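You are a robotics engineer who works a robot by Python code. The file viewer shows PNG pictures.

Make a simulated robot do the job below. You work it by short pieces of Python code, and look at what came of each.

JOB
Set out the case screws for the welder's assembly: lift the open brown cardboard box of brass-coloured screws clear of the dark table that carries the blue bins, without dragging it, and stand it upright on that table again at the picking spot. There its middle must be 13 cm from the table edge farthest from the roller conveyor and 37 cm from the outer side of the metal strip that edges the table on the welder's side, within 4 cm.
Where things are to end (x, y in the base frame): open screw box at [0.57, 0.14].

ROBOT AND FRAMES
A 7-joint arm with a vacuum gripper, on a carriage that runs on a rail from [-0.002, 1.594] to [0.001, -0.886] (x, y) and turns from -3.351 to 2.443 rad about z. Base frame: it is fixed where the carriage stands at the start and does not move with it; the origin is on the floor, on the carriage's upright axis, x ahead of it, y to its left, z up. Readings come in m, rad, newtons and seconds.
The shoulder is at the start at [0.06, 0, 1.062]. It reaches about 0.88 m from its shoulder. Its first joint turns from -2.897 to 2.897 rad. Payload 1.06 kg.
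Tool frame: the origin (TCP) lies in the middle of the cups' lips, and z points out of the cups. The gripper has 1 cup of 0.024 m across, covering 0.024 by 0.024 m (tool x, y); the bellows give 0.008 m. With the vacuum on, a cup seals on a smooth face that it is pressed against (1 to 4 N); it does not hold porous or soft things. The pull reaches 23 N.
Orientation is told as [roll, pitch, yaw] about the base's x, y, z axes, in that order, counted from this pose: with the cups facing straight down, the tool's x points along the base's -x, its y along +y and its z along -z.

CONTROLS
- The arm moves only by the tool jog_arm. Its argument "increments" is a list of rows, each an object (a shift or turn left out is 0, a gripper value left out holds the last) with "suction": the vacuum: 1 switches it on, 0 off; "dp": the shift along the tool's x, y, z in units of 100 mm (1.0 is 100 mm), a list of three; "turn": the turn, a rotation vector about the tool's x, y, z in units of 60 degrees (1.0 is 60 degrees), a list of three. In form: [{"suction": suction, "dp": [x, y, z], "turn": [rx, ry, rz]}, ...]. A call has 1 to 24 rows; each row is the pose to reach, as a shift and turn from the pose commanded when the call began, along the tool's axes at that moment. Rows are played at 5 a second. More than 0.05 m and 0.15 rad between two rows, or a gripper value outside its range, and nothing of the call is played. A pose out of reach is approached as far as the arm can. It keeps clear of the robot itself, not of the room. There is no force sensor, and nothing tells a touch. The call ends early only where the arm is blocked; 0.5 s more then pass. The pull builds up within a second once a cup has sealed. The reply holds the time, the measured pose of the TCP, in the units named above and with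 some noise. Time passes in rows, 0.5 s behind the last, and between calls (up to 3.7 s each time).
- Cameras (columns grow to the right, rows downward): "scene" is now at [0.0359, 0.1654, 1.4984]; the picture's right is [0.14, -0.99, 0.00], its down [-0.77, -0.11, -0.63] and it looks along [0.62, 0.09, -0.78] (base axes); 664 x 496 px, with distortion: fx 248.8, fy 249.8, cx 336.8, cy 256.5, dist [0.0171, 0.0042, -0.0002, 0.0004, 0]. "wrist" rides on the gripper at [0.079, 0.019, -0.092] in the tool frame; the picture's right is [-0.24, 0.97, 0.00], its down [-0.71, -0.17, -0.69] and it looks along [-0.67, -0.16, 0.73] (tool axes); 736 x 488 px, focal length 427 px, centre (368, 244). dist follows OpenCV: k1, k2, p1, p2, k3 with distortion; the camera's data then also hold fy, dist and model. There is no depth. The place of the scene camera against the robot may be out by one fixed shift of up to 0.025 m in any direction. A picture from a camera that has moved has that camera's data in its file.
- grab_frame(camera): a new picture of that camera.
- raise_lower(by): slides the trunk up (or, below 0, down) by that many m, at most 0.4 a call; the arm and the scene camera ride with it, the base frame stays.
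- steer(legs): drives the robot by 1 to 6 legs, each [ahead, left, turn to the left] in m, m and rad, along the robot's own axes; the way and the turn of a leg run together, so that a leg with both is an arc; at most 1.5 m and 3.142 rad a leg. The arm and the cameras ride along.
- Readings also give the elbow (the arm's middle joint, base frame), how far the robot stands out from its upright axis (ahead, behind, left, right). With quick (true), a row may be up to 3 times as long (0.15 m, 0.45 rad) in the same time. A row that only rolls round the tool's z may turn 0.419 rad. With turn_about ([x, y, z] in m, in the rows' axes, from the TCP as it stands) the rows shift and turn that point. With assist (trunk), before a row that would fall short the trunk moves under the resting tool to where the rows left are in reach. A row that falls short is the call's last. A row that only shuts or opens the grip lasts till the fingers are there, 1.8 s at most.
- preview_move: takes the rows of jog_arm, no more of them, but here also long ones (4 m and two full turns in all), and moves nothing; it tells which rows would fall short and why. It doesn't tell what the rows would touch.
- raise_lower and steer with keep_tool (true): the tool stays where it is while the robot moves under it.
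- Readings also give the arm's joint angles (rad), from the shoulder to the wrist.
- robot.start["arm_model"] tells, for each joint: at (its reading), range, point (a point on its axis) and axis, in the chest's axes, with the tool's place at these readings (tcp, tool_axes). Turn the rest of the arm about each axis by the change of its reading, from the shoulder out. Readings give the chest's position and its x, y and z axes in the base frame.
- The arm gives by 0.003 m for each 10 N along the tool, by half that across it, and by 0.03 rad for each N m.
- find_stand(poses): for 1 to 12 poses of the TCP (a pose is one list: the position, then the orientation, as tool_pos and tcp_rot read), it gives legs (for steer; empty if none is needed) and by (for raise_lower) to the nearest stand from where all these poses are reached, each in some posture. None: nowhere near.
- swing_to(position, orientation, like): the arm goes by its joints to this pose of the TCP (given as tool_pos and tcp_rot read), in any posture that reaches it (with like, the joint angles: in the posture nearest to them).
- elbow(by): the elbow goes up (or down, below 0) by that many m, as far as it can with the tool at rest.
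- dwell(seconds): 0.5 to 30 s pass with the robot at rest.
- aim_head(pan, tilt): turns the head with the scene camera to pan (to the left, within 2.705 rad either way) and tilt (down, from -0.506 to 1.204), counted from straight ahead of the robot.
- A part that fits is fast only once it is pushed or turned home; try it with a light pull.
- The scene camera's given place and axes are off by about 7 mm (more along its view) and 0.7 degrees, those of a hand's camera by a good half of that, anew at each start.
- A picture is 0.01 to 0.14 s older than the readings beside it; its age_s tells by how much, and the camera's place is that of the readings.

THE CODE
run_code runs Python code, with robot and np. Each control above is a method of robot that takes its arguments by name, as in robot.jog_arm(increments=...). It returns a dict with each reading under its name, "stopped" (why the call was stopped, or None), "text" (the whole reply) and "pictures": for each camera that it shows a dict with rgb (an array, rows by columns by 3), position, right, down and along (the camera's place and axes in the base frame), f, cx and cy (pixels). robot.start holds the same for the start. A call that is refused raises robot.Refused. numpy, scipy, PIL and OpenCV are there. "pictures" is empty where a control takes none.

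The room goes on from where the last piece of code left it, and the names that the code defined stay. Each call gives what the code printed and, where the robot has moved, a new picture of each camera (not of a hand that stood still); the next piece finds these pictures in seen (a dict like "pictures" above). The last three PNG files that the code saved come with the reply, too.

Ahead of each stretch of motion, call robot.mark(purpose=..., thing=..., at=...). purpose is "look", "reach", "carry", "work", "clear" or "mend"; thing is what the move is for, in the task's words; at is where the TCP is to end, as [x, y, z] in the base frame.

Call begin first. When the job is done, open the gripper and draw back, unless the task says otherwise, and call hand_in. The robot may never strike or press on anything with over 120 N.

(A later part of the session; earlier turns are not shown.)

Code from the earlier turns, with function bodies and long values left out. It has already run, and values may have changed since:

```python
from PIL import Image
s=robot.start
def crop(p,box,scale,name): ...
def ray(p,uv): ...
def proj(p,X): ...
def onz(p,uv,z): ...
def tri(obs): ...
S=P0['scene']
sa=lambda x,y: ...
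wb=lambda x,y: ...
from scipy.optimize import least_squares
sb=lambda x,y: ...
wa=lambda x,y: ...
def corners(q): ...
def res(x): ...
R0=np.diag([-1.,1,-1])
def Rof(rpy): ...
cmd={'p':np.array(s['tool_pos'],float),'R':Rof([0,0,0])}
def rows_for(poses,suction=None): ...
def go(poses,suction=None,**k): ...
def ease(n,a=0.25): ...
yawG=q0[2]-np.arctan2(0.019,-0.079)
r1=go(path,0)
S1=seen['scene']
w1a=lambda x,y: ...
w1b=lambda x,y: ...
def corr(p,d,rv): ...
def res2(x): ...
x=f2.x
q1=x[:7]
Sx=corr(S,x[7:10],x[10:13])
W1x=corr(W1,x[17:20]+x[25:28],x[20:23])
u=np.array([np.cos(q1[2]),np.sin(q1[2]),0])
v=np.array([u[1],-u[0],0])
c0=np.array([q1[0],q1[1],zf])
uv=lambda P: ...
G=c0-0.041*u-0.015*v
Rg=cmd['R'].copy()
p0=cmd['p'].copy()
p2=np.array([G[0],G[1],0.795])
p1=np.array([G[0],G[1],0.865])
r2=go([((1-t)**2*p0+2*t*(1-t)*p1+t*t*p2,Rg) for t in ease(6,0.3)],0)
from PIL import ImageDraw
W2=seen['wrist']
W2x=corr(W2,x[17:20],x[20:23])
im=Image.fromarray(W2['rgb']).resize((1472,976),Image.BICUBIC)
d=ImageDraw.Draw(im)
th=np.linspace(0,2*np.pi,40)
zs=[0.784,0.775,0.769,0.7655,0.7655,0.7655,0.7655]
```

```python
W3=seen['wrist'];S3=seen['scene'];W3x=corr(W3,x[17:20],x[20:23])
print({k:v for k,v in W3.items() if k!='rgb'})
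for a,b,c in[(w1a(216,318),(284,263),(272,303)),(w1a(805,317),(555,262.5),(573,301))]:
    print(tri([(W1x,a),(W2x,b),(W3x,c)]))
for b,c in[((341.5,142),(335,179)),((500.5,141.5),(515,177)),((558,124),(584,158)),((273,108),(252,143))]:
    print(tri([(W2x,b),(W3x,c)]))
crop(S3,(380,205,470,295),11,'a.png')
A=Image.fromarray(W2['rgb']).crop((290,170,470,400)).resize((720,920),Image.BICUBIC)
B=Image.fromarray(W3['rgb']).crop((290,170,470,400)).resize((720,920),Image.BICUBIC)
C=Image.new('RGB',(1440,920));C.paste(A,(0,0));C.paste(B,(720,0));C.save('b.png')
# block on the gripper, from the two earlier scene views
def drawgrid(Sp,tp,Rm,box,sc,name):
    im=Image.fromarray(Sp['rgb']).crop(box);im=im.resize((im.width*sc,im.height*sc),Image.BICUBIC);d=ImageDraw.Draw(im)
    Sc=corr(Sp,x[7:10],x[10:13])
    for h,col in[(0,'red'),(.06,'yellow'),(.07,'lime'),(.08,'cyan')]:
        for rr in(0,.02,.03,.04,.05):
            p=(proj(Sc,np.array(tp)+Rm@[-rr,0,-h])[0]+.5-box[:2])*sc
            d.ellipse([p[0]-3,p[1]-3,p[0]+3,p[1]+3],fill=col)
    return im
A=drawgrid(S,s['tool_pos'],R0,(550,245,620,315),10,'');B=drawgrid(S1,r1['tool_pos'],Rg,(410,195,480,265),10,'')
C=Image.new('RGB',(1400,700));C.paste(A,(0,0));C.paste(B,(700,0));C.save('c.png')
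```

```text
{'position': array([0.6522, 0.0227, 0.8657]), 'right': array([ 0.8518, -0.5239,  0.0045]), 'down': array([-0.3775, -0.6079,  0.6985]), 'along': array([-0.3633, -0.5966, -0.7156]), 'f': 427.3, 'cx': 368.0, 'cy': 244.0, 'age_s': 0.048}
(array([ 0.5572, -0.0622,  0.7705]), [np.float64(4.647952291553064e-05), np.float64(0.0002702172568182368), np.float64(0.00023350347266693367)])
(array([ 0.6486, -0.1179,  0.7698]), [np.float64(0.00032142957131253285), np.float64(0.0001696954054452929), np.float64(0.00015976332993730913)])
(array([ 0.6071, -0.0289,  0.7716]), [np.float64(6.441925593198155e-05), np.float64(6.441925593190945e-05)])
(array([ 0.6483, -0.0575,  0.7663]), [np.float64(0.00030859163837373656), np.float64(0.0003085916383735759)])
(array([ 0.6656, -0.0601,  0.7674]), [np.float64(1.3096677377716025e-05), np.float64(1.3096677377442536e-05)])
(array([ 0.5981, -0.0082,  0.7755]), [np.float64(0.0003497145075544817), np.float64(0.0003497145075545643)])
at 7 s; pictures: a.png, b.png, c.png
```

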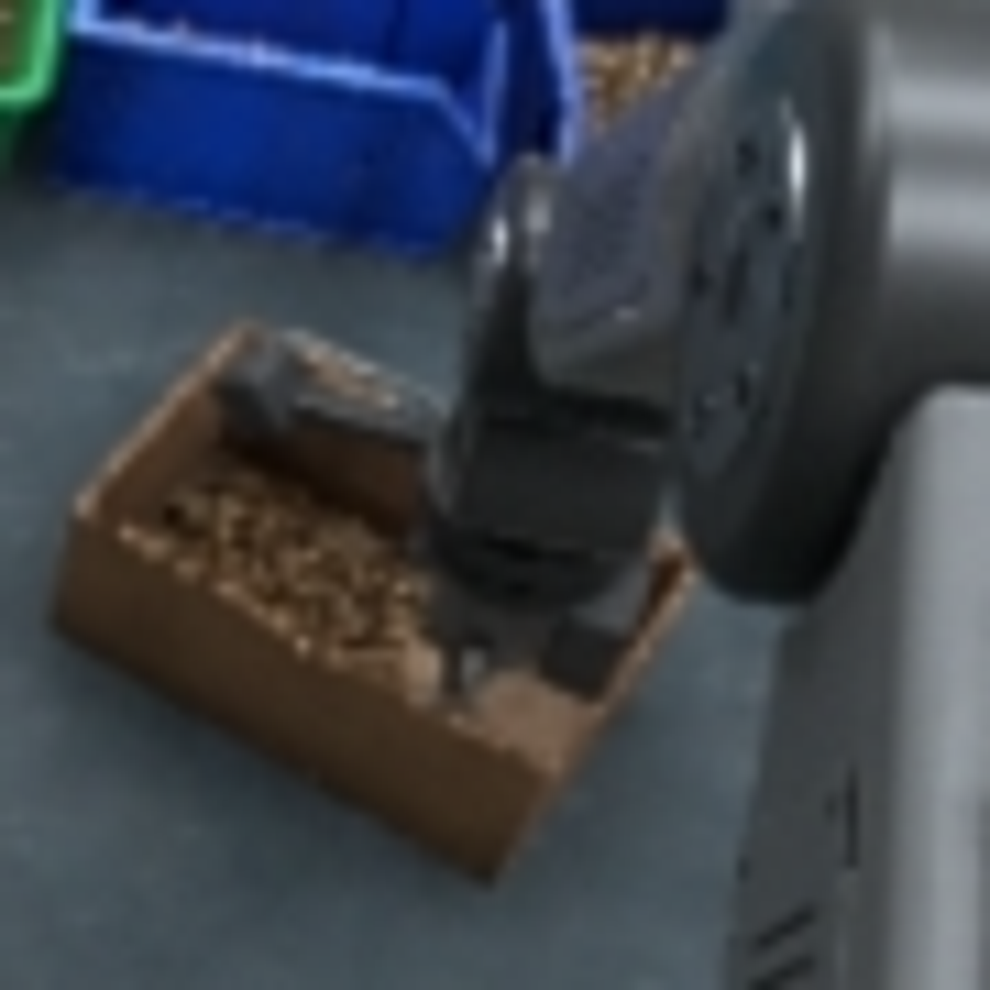

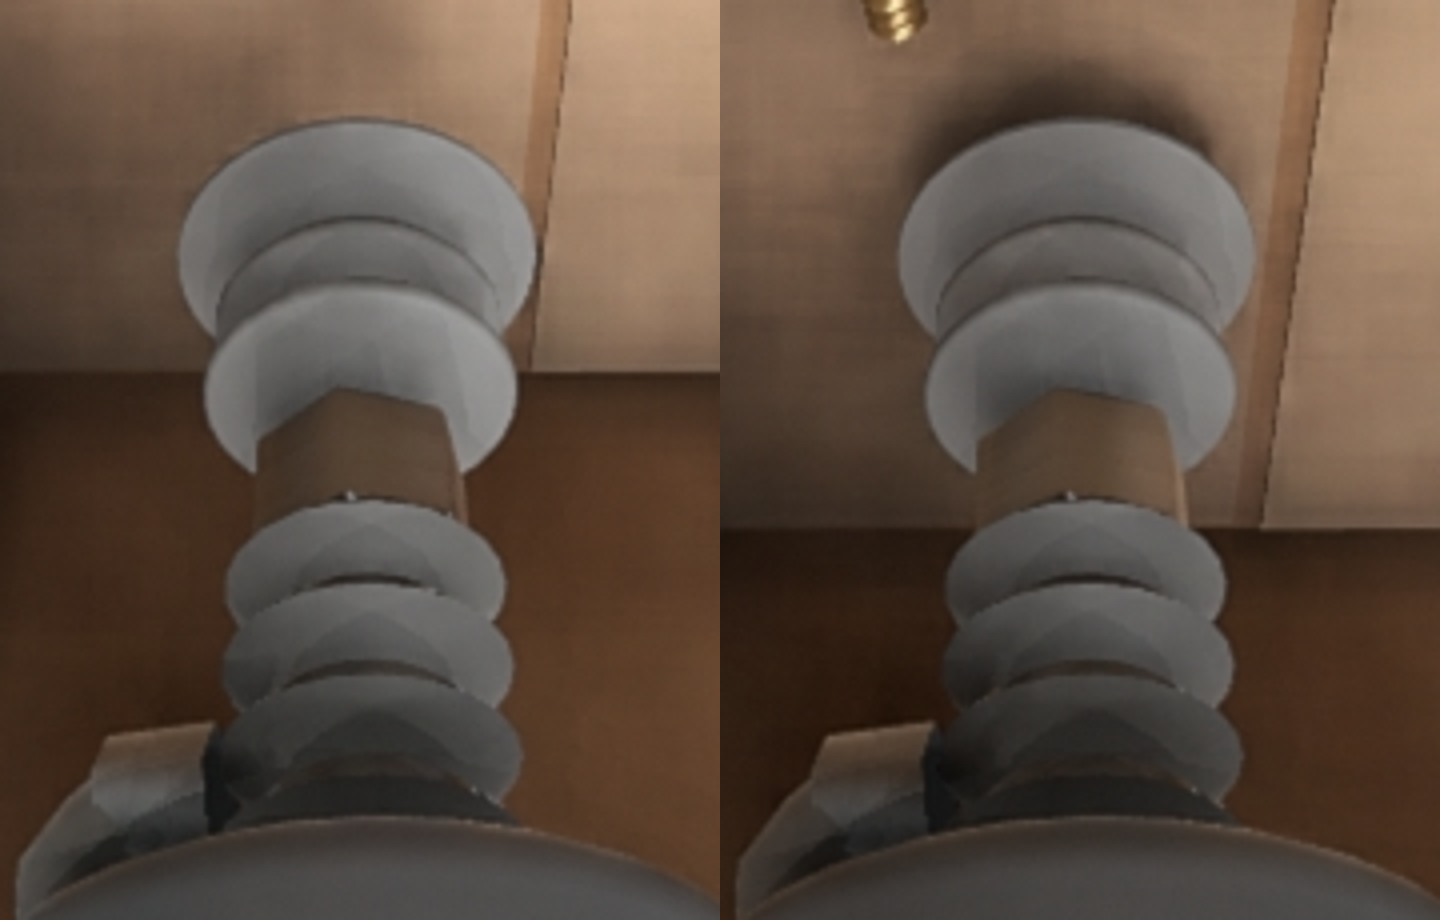

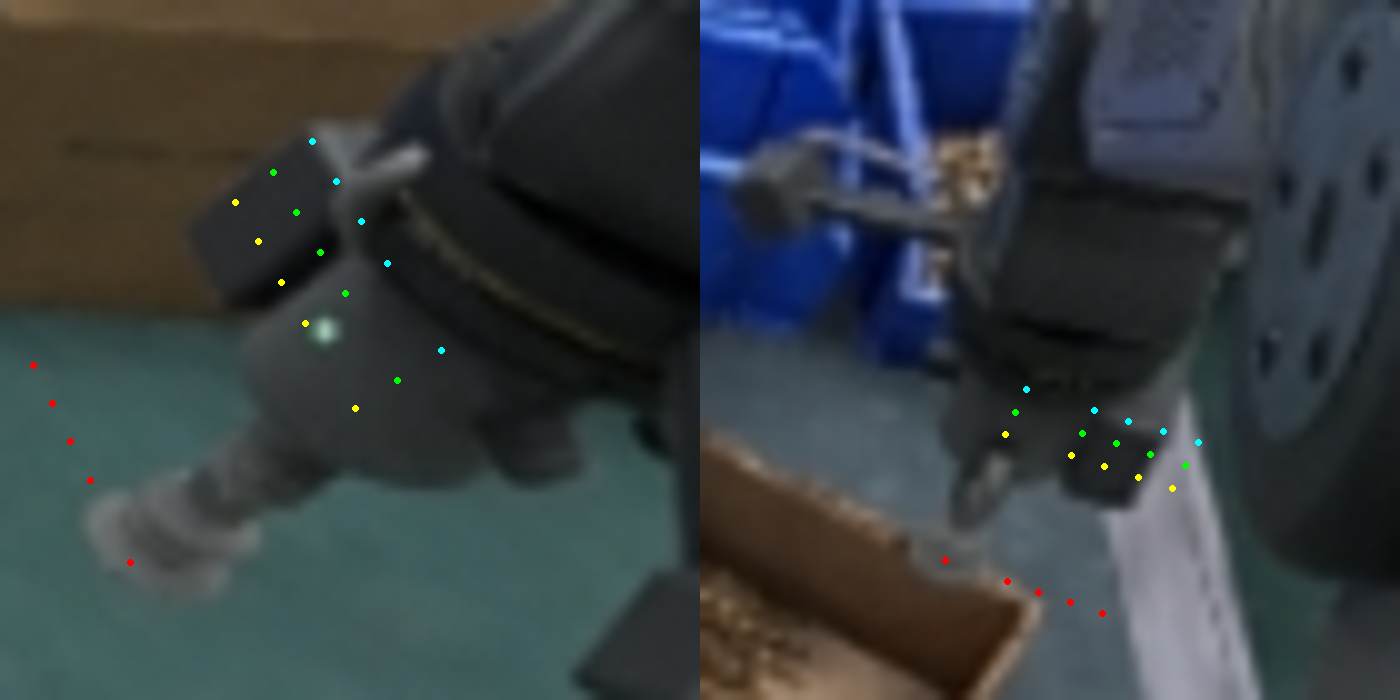

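```python
cA=lambda X,Y:(550+(X+.5)/10-.5,245+(Y+.5)/10-.5)
cB=lambda X,Y:(410+(X-700+.5)/10-.5,195+(Y+.5)/10-.5)
S1x=corr(S1,x[7:10],x[10:13])
def rb(b):
    a,i,w,h1,h2,dx,dy,ex,ey=b
    T0=np.array(s['tool_pos']);T1=np.array(r1['tool_pos'])
    r=[]
    for P,px in[([-a,w,-h1],(185,240)),([-i,w,-h1],(228,305)),([-a,w,-h2],(305,128)),([0,0,0],(140,555))]:
        r+=list(proj(Sx,T0+R0@P)[0]+[dx,dy]-cA(*px))
    for P,px in[([-a,-w,-h1],(1135,508)),([-i,-w,-h1],(1062,490)),([-a,-w,-h2],(1165,430)),([0,0,0],(945,562))]:
        r+=list(proj(S1x,T1+Rg@P)[0]+[ex,ey]-cB(*px))
    return np.r_[r,dx/2,dy/2,ex/2,ey/2]
fb=least_squares(rb,[.044,.022,.012,.058,.085,0,0,0,0]);print(fb.x,np.round(fb.fun,1))
a,i_,w,h1,h2=fb.x[:5]
for dy in(0,40,50,60,75,90):
    Rm=Rof([0,0,yawG+np.radians(dy)])
    print(dy,[uv(G+Rm@P) for P in([-a,w,0],[-a,-w,0],[0,-.032,0],[.079,.019,0])])
print('inner half sizes',q1[3]/2-.003,q1[4]/2-.003)
```

```text
[ 0.0395  0.0209  0.0143  0.0591  0.0918  0.7216 -0.4822  0.093  -0.099 ] [-0.1 -0.8 -0.2  0.3  0.4  0.4 -0.3  0.2 -0.7  0.1  0.2 -0.2  0.4  0.4
  0.1 -0.3  0.4 -0.2  0.  -0. ]
0 [array([-0.0763,  0.0079]), array([-0.0827, -0.02  ]), array([-0.0482, -0.0462]), array([ 0.0403, -0.0144])]
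40 [array([-0.0533,  0.0252]), array([-0.0762,  0.008 ]), array([-0.0666, -0.0342]), array([ 0.0217, -0.0667])]
50 [array([-0.0462,  0.0267]), array([-0.0717,  0.0138]), array([-0.0695, -0.0295]), array([ 0.0117, -0.0768])]
60 [array([-0.0388,  0.027 ]), array([-0.0662,  0.0187]), array([-0.0716, -0.0243]), array([ 0.0002, -0.085 ])]
75 [array([-0.028,  0.025]), array([-0.0566,  0.024 ]), array([-0.073 , -0.0161]), array([-0.0194, -0.0933])]
90 [array([-0.0181,  0.0203]), array([-0.046 ,  0.0267]), array([-0.0722, -0.0078]), array([-0.0404, -0.0963])]
inner half sizes 0.08212475126662999 0.053508596632156534
at 7 s; pictures: none, as the robot has not moved
```

```python
robot.mark(purpose="mend",thing="open screw box",at=[G[0],G[1],0.766])
dY=np.radians(55);yaw2=yawG+dY;Rg2=Rof([0,0,yaw2])
P=lambda z:np.array([G[0],G[1],z])
poses=[(P(0.776),Rg),(P(0.783),Rg)]
for fr,z in zip([.1,.25,.4,.55,.7,.85,.96,1],[.784,.784,.784,.784,.783,.781,.778,.774]):
    poses.append((P(z),Rof([0,0,yawG+dY*fr])))
poses+=[(P(z),Rg2) for z in(.769,.766,.766,.766,.766)]
r4=go(poses,[0]*10+[1]*5)
```

```text
clock: 9.9
tool_pos: [0.611, -0.0469, 0.7666]
tcp_rot: [-0.001, -0.002, -0.923]
joint angles: [0.171, 1.014, 0.129, 1.433, -0.173, 0.705, 0.953]
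elbow: [0.3571, -0.0476, 1.207]
joints allow a turn about the tool's z of: [2.793, -4.538]
trunk travel left (down, up): [-0.469, 0.121]
robot x, y, heading: [-0.0023, 0.0007, 0.001]
stands out: [0.657, 0.223, 1.805, 1.096]
chest position: [-0.0003, 0.0001, 1.0623]
chest axes: [[1.0, 0.0, 0.0003], [0.0, 1.0, 0.0], [-0.0003, 0.0, 1.0]]
head pan, tilt: [0.14, 0.892]
stopped None
at 10 s; pictures: scene, wrist
```

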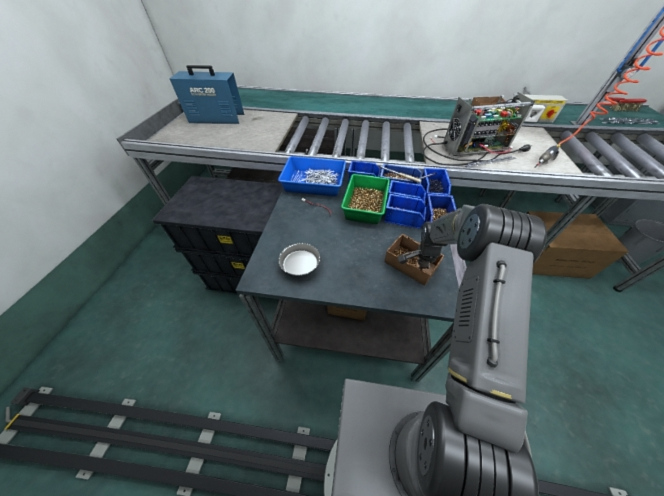

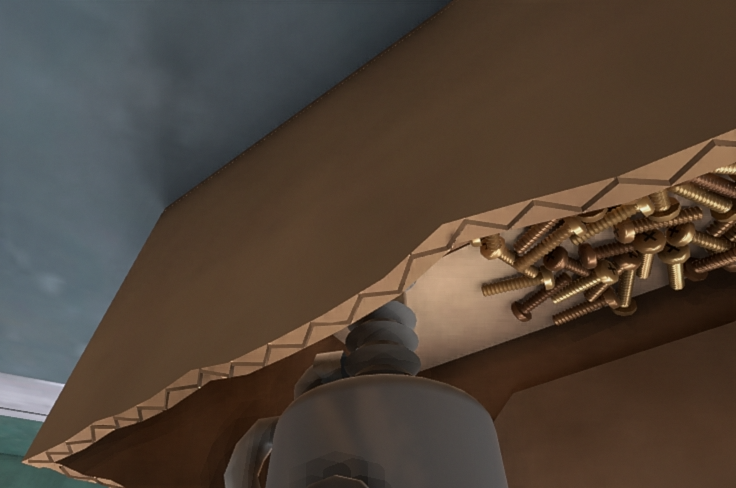

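```python
W4=seen['wrist'];S4=seen['scene']
robot.mark(purpose="carry",thing="open screw box",at=[G[0],G[1],0.815])
r5=go([(P(0.766+0.049*t),Rg2) for t in ease(7,0.45)],1)
```

```text
clock: 11.8
tool_pos: [0.6098, -0.0474, 0.8142]
tcp_rot: [0.0, -0.001, -0.924]
joint angles: [0.201, 0.916, 0.166, 1.468, -0.188, 0.771, 0.962]
elbow: [0.3392, -0.0532, 1.2363]
joints allow a turn about the tool's z of: [2.793, -4.538]
trunk travel left (down, up): [-0.469, 0.121]
robot x, y, heading: [-0.0023, 0.0007, 0.001]
stands out: [0.656, 0.223, 1.805, 1.096]
chest position: [0.0002, -0.0, 1.0635]
chest axes: [[1.0, 0.0, -0.0001], [0.0, 1.0, 0.0], [0.0001, 0.0, 1.0]]
head pan, tilt: [0.14, 0.892]
stopped None
at 12 s; pictures: scene, wrist
```

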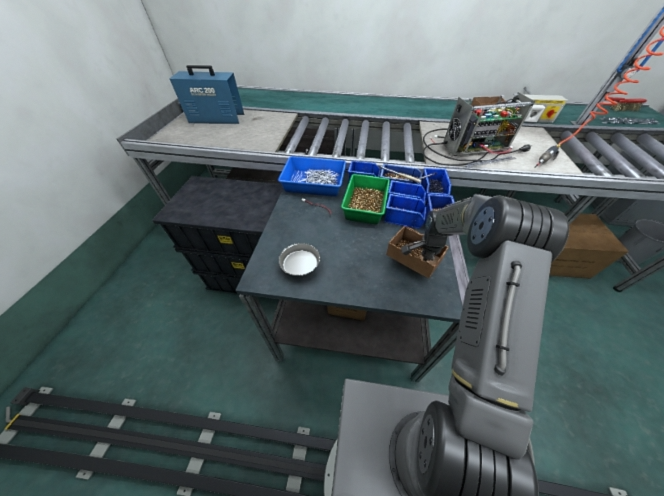

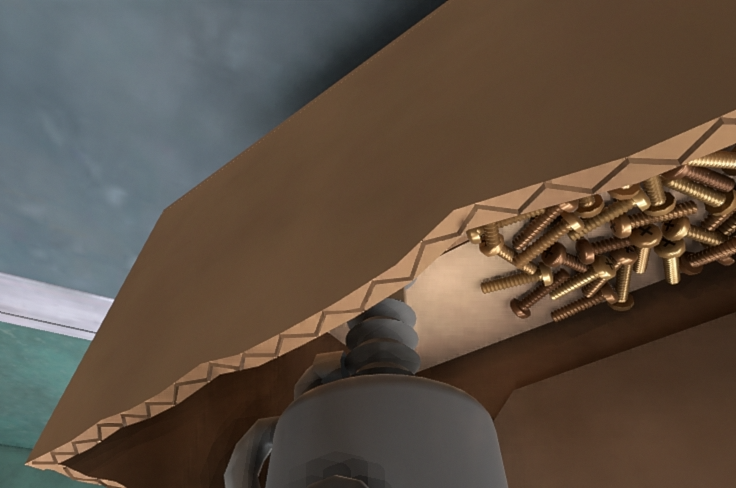

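```python
W5=seen['wrist'];S5=seen['scene']
tgt=np.array([0.5703,0.1415,0]);D=tgt-np.array([q1[0],q1[1],0]);E=G+D
dish=[onz(Sx,sa(*p),q1[6]+0.035) for p in[(402,470),(395,440),(390,505)]]
cs=corners(np.r_[tgt[:2],q1[2:]])
gap=min(np.linalg.norm((dd-cs['nlt'])[:2]) for dd in dish)
print('dish gap',gap,'end',E)
assert gap>0.03
robot.mark(purpose="carry",thing="open screw box",at=[E[0],E[1],0.7665])
hs=list(ease(11,0.4))+[1]*6
zs=[.817,.820,.822,.823,.823,.823,.823,.822,.819,.813,.804,.794,.784,.777,.772,.7685,.7665]
poses=[(np.r_[(G+D*h)[:2],z],Rg2) for h,z in zip(hs,zs)]
r6=go(poses,1)
```

```text
dish gap 0.08118239236232565 end [0.5363 0.1141 0.7687]
clock: 15.4
tool_pos: [0.5371, 0.1148, 0.769]
tcp_rot: [0.007, -0.001, -0.926]
joint angles: [-0.129, 0.881, 0.136, 1.724, -0.197, 0.541, 1.309]
elbow: [0.34, 0.0426, 1.2449]
joints allow a turn about the tool's z of: [2.618, -4.887]
trunk travel left (down, up): [-0.469, 0.121]
robot x, y, heading: [-0.0023, 0.0007, 0.001]
stands out: [0.591, 0.223, 1.805, 1.096]
chest position: [0.0002, 0.0001, 1.062]
chest axes: [[1.0, 0.0, 0.0004], [0.0, 1.0, 0.0001], [-0.0004, -0.0001, 1.0]]
head pan, tilt: [0.14, 0.892]
stopped None
at 15 s; pictures: scene, wrist
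```

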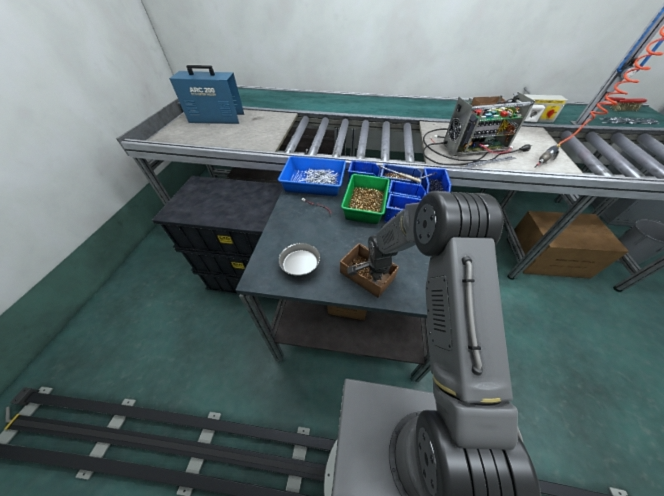

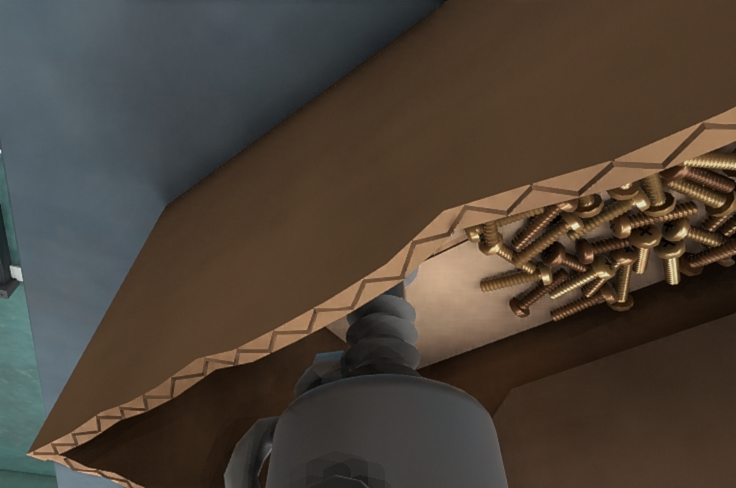

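```python
W6=seen['wrist'];S6=seen['scene']
def overlay(Sp,q,box,sc,name,tool=False):
    Sc=corr(Sp,x[17:20],x[20:23]) if tool else corr(Sp,x[7:10],x[10:13])
    im=Image.fromarray(Sp['rgb']).crop(box);im=im.resize((im.width*sc,im.height*sc),Image.BICUBIC);d=ImageDraw.Draw(im)
    for k,Pt in corners(q).items():
        p=(proj(Sc,Pt)[0]+.5-box[:2])*sc
        d.ellipse([p[0]-3,p[1]-3,p[0]+3,p[1]+3],fill='red' if k[2]=='t' else 'lime')
    im.save(name)
qT=np.r_[tgt[:2],q1[2:]]
overlay(S6,qT,(320,225,420,315),10,'a.png');overlay(W6,qT,(0,0,736,488),2,'b.png',True)
for Wp,a,b in[(W4,(165,208),(22,461)),(W6,(167,204),(27,453))]:
    Wc=corr(Wp,x[17:20],x[20:23]);print(onz(Wc,a,q1[6]),onz(Wc,b,q1[6]+q1[5]))
print(corners(q1)['nrb'],corners(qT)['nrb'])
```

```text
[ 0.5532 -0.0644  0.7676] [ 0.5517 -0.0698  0.8325]
[0.4789 0.0991 0.7676] [0.4776 0.095  0.8325]
[ 0.5525 -0.064   0.7676] [0.478  0.0977 0.7676]
at 15 s; pictures: a.png, b.png
```

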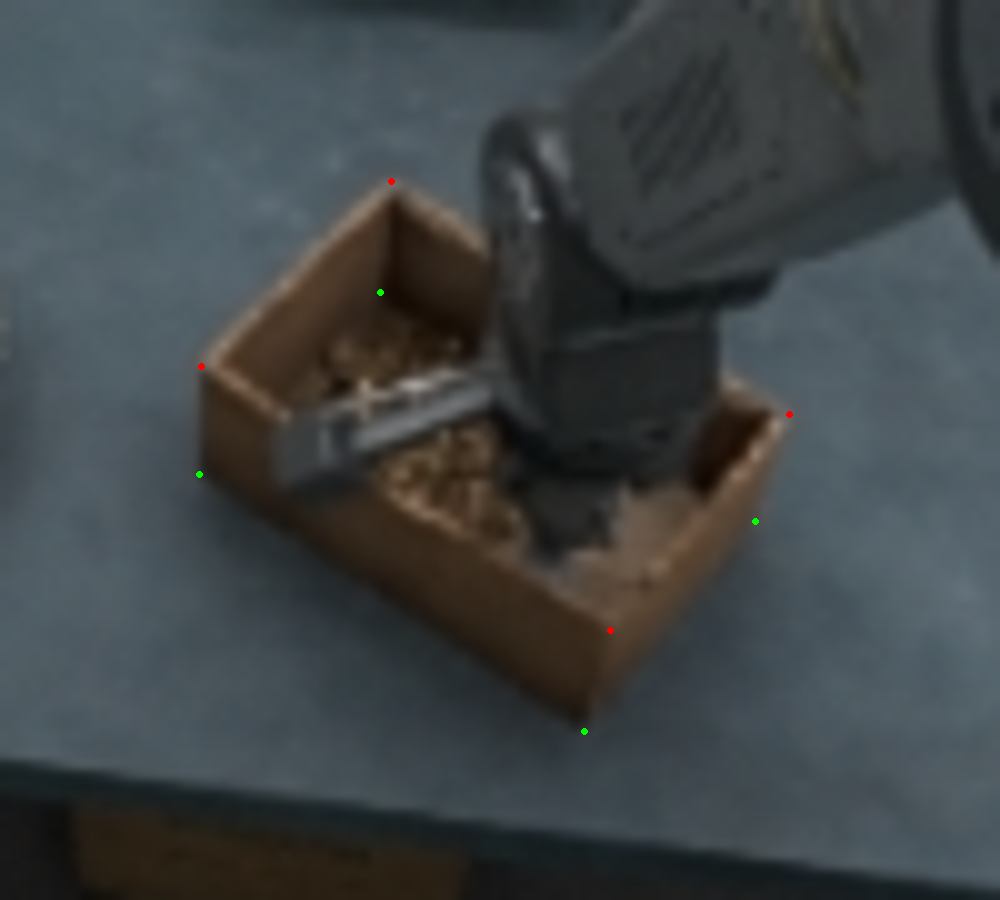

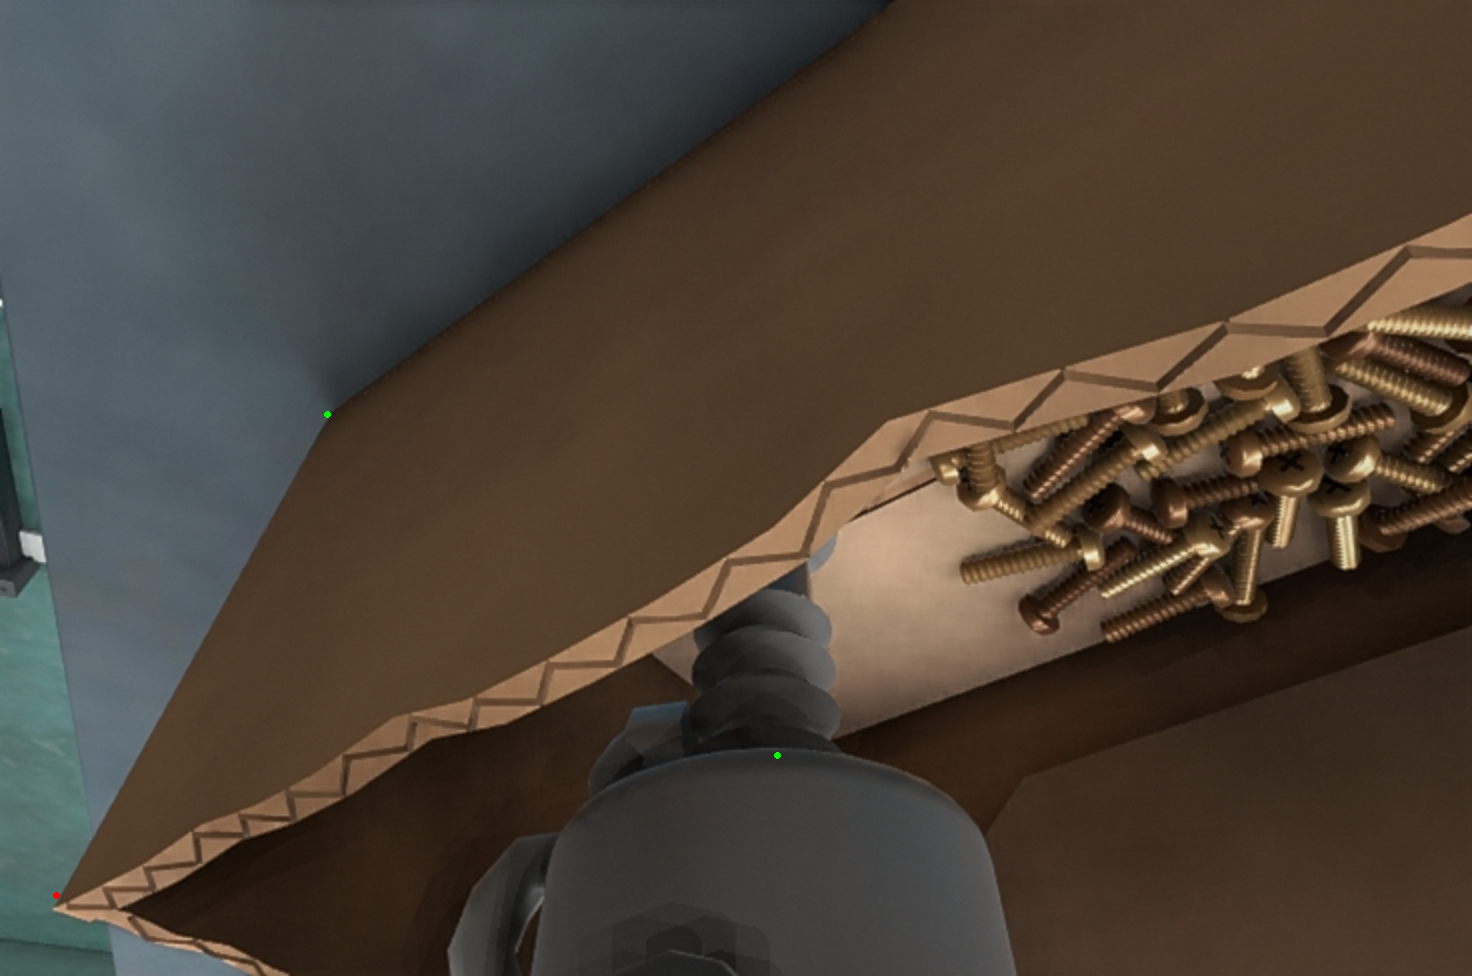

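```python
end=np.array([0.49,0.05,0.97])
robot.mark(purpose="clear",thing="open screw box",at=end.tolist())
Q=lambda z:np.array([E[0],E[1],z])
pts=[Q(z) for z in(.7665,.7665,.7675,.769,.774,.786,.808,.838,.870)]
pts+=[Q(z)+h*np.r_[(end-Q(z))[:2],0] for z,h in[(.902,.15),(.930,.42),(.952,.72),(.965,.92),(.97,1)]]
r7=go([(p,Rg2) for p in pts],0)
```

```text
clock: 19.0
tool_pos: [0.4891, 0.05, 0.9703]
tcp_rot: [0.003, 0.002, -0.924]
joint angles: [0.04, 0.335, 0.176, 1.943, -0.07, 0.873, 1.098]
elbow: [0.2018, 0.0007, 1.3634]
joints allow a turn about the tool's z of: [2.094, -4.887]
trunk travel left (down, up): [-0.469, 0.121]
robot x, y, heading: [-0.0023, 0.0007, 0.001]
stands out: [0.539, 0.223, 1.805, 1.096]
chest position: [0.0005, 0.0002, 1.0618]
chest axes: [[1.0, 0.0, 0.0001], [0.0, 1.0, 0.0], [-0.0001, 0.0, 1.0]]
head pan, tilt: [0.14, 0.892]
stopped None
at 19 s; pictures: scene, wrist
```

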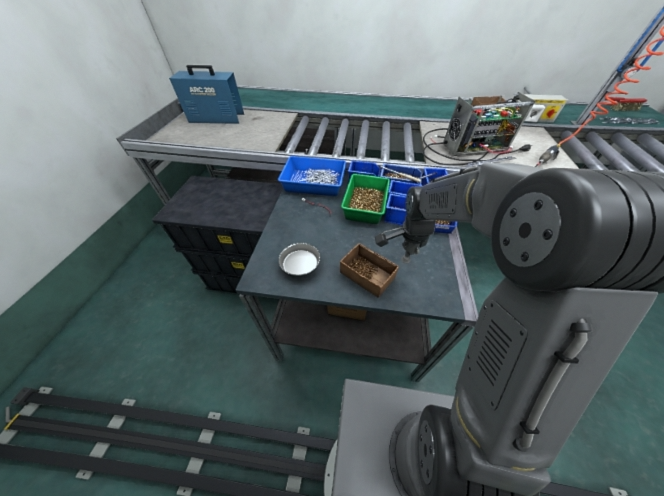

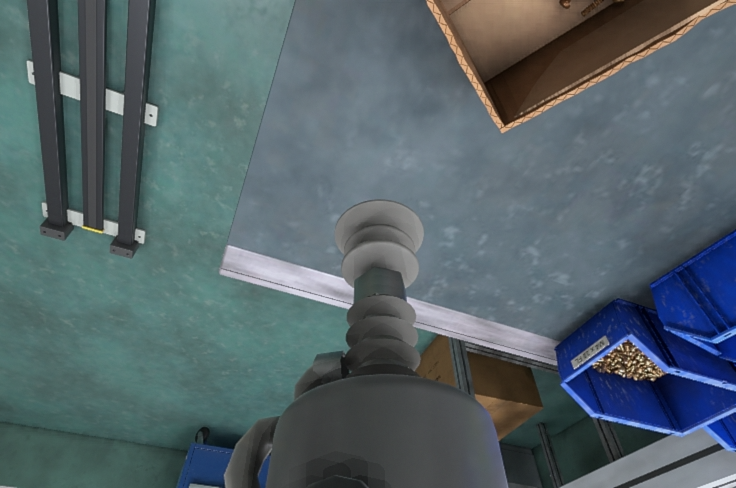

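```python
W7=seen['wrist'];S7=seen['scene'];W7x=corr(W7,x[17:20],x[20:23])
zt=q1[6]
frt=onz(W7x,(503,133),zt+q1[5]);e1=onz(W7x,(736,2),zt+q1[5])
uu=(e1-frt)/np.linalg.norm(e1-frt);vv=np.array([uu[1],-uu[0],0])
mid=frt+uu*q1[3]/2-vv*q1[4]/2
A=onz(W7x,(220,274),zt);B=onz(W7x,(295,0),zt);C=onz(W7x,(555,371),zt)
dist=lambda p,a,b:abs(np.cross(b-a,p-a)[2])/np.linalg.norm(b-a)
print('middle',mid[:2],'from near edge',dist(mid,A,B),'from strip',dist(mid,A,C))
overlay(S7,qT,(230,140,490,330),5,'a.png')
```

```text
middle [0.5699 0.143 ] from near edge 0.13211285031466216 from strip 0.37326782735743064
at 19 s; pictures: a.png
```

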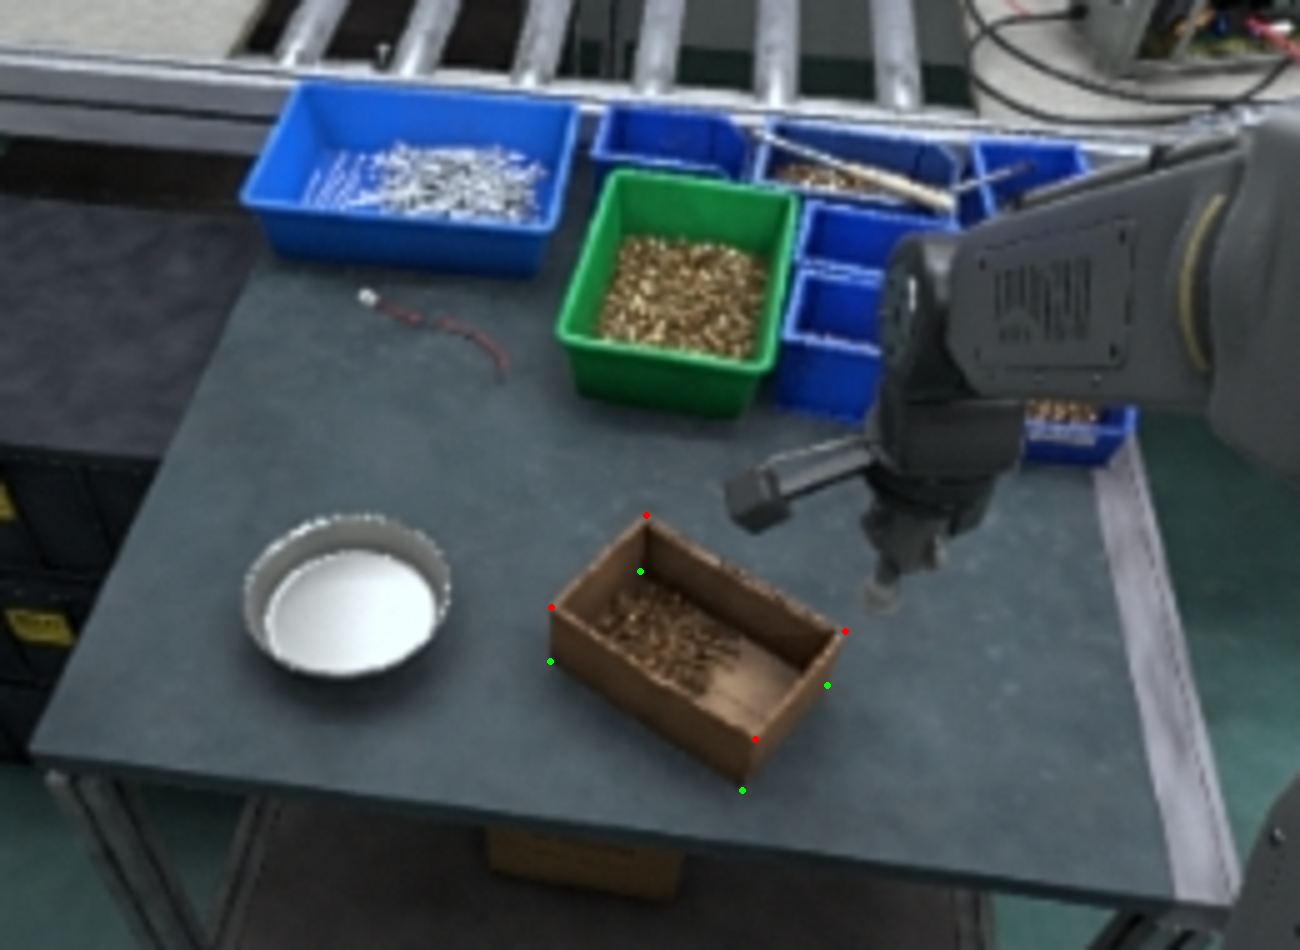

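Request:
hand_in()

```text
Handed in.
```

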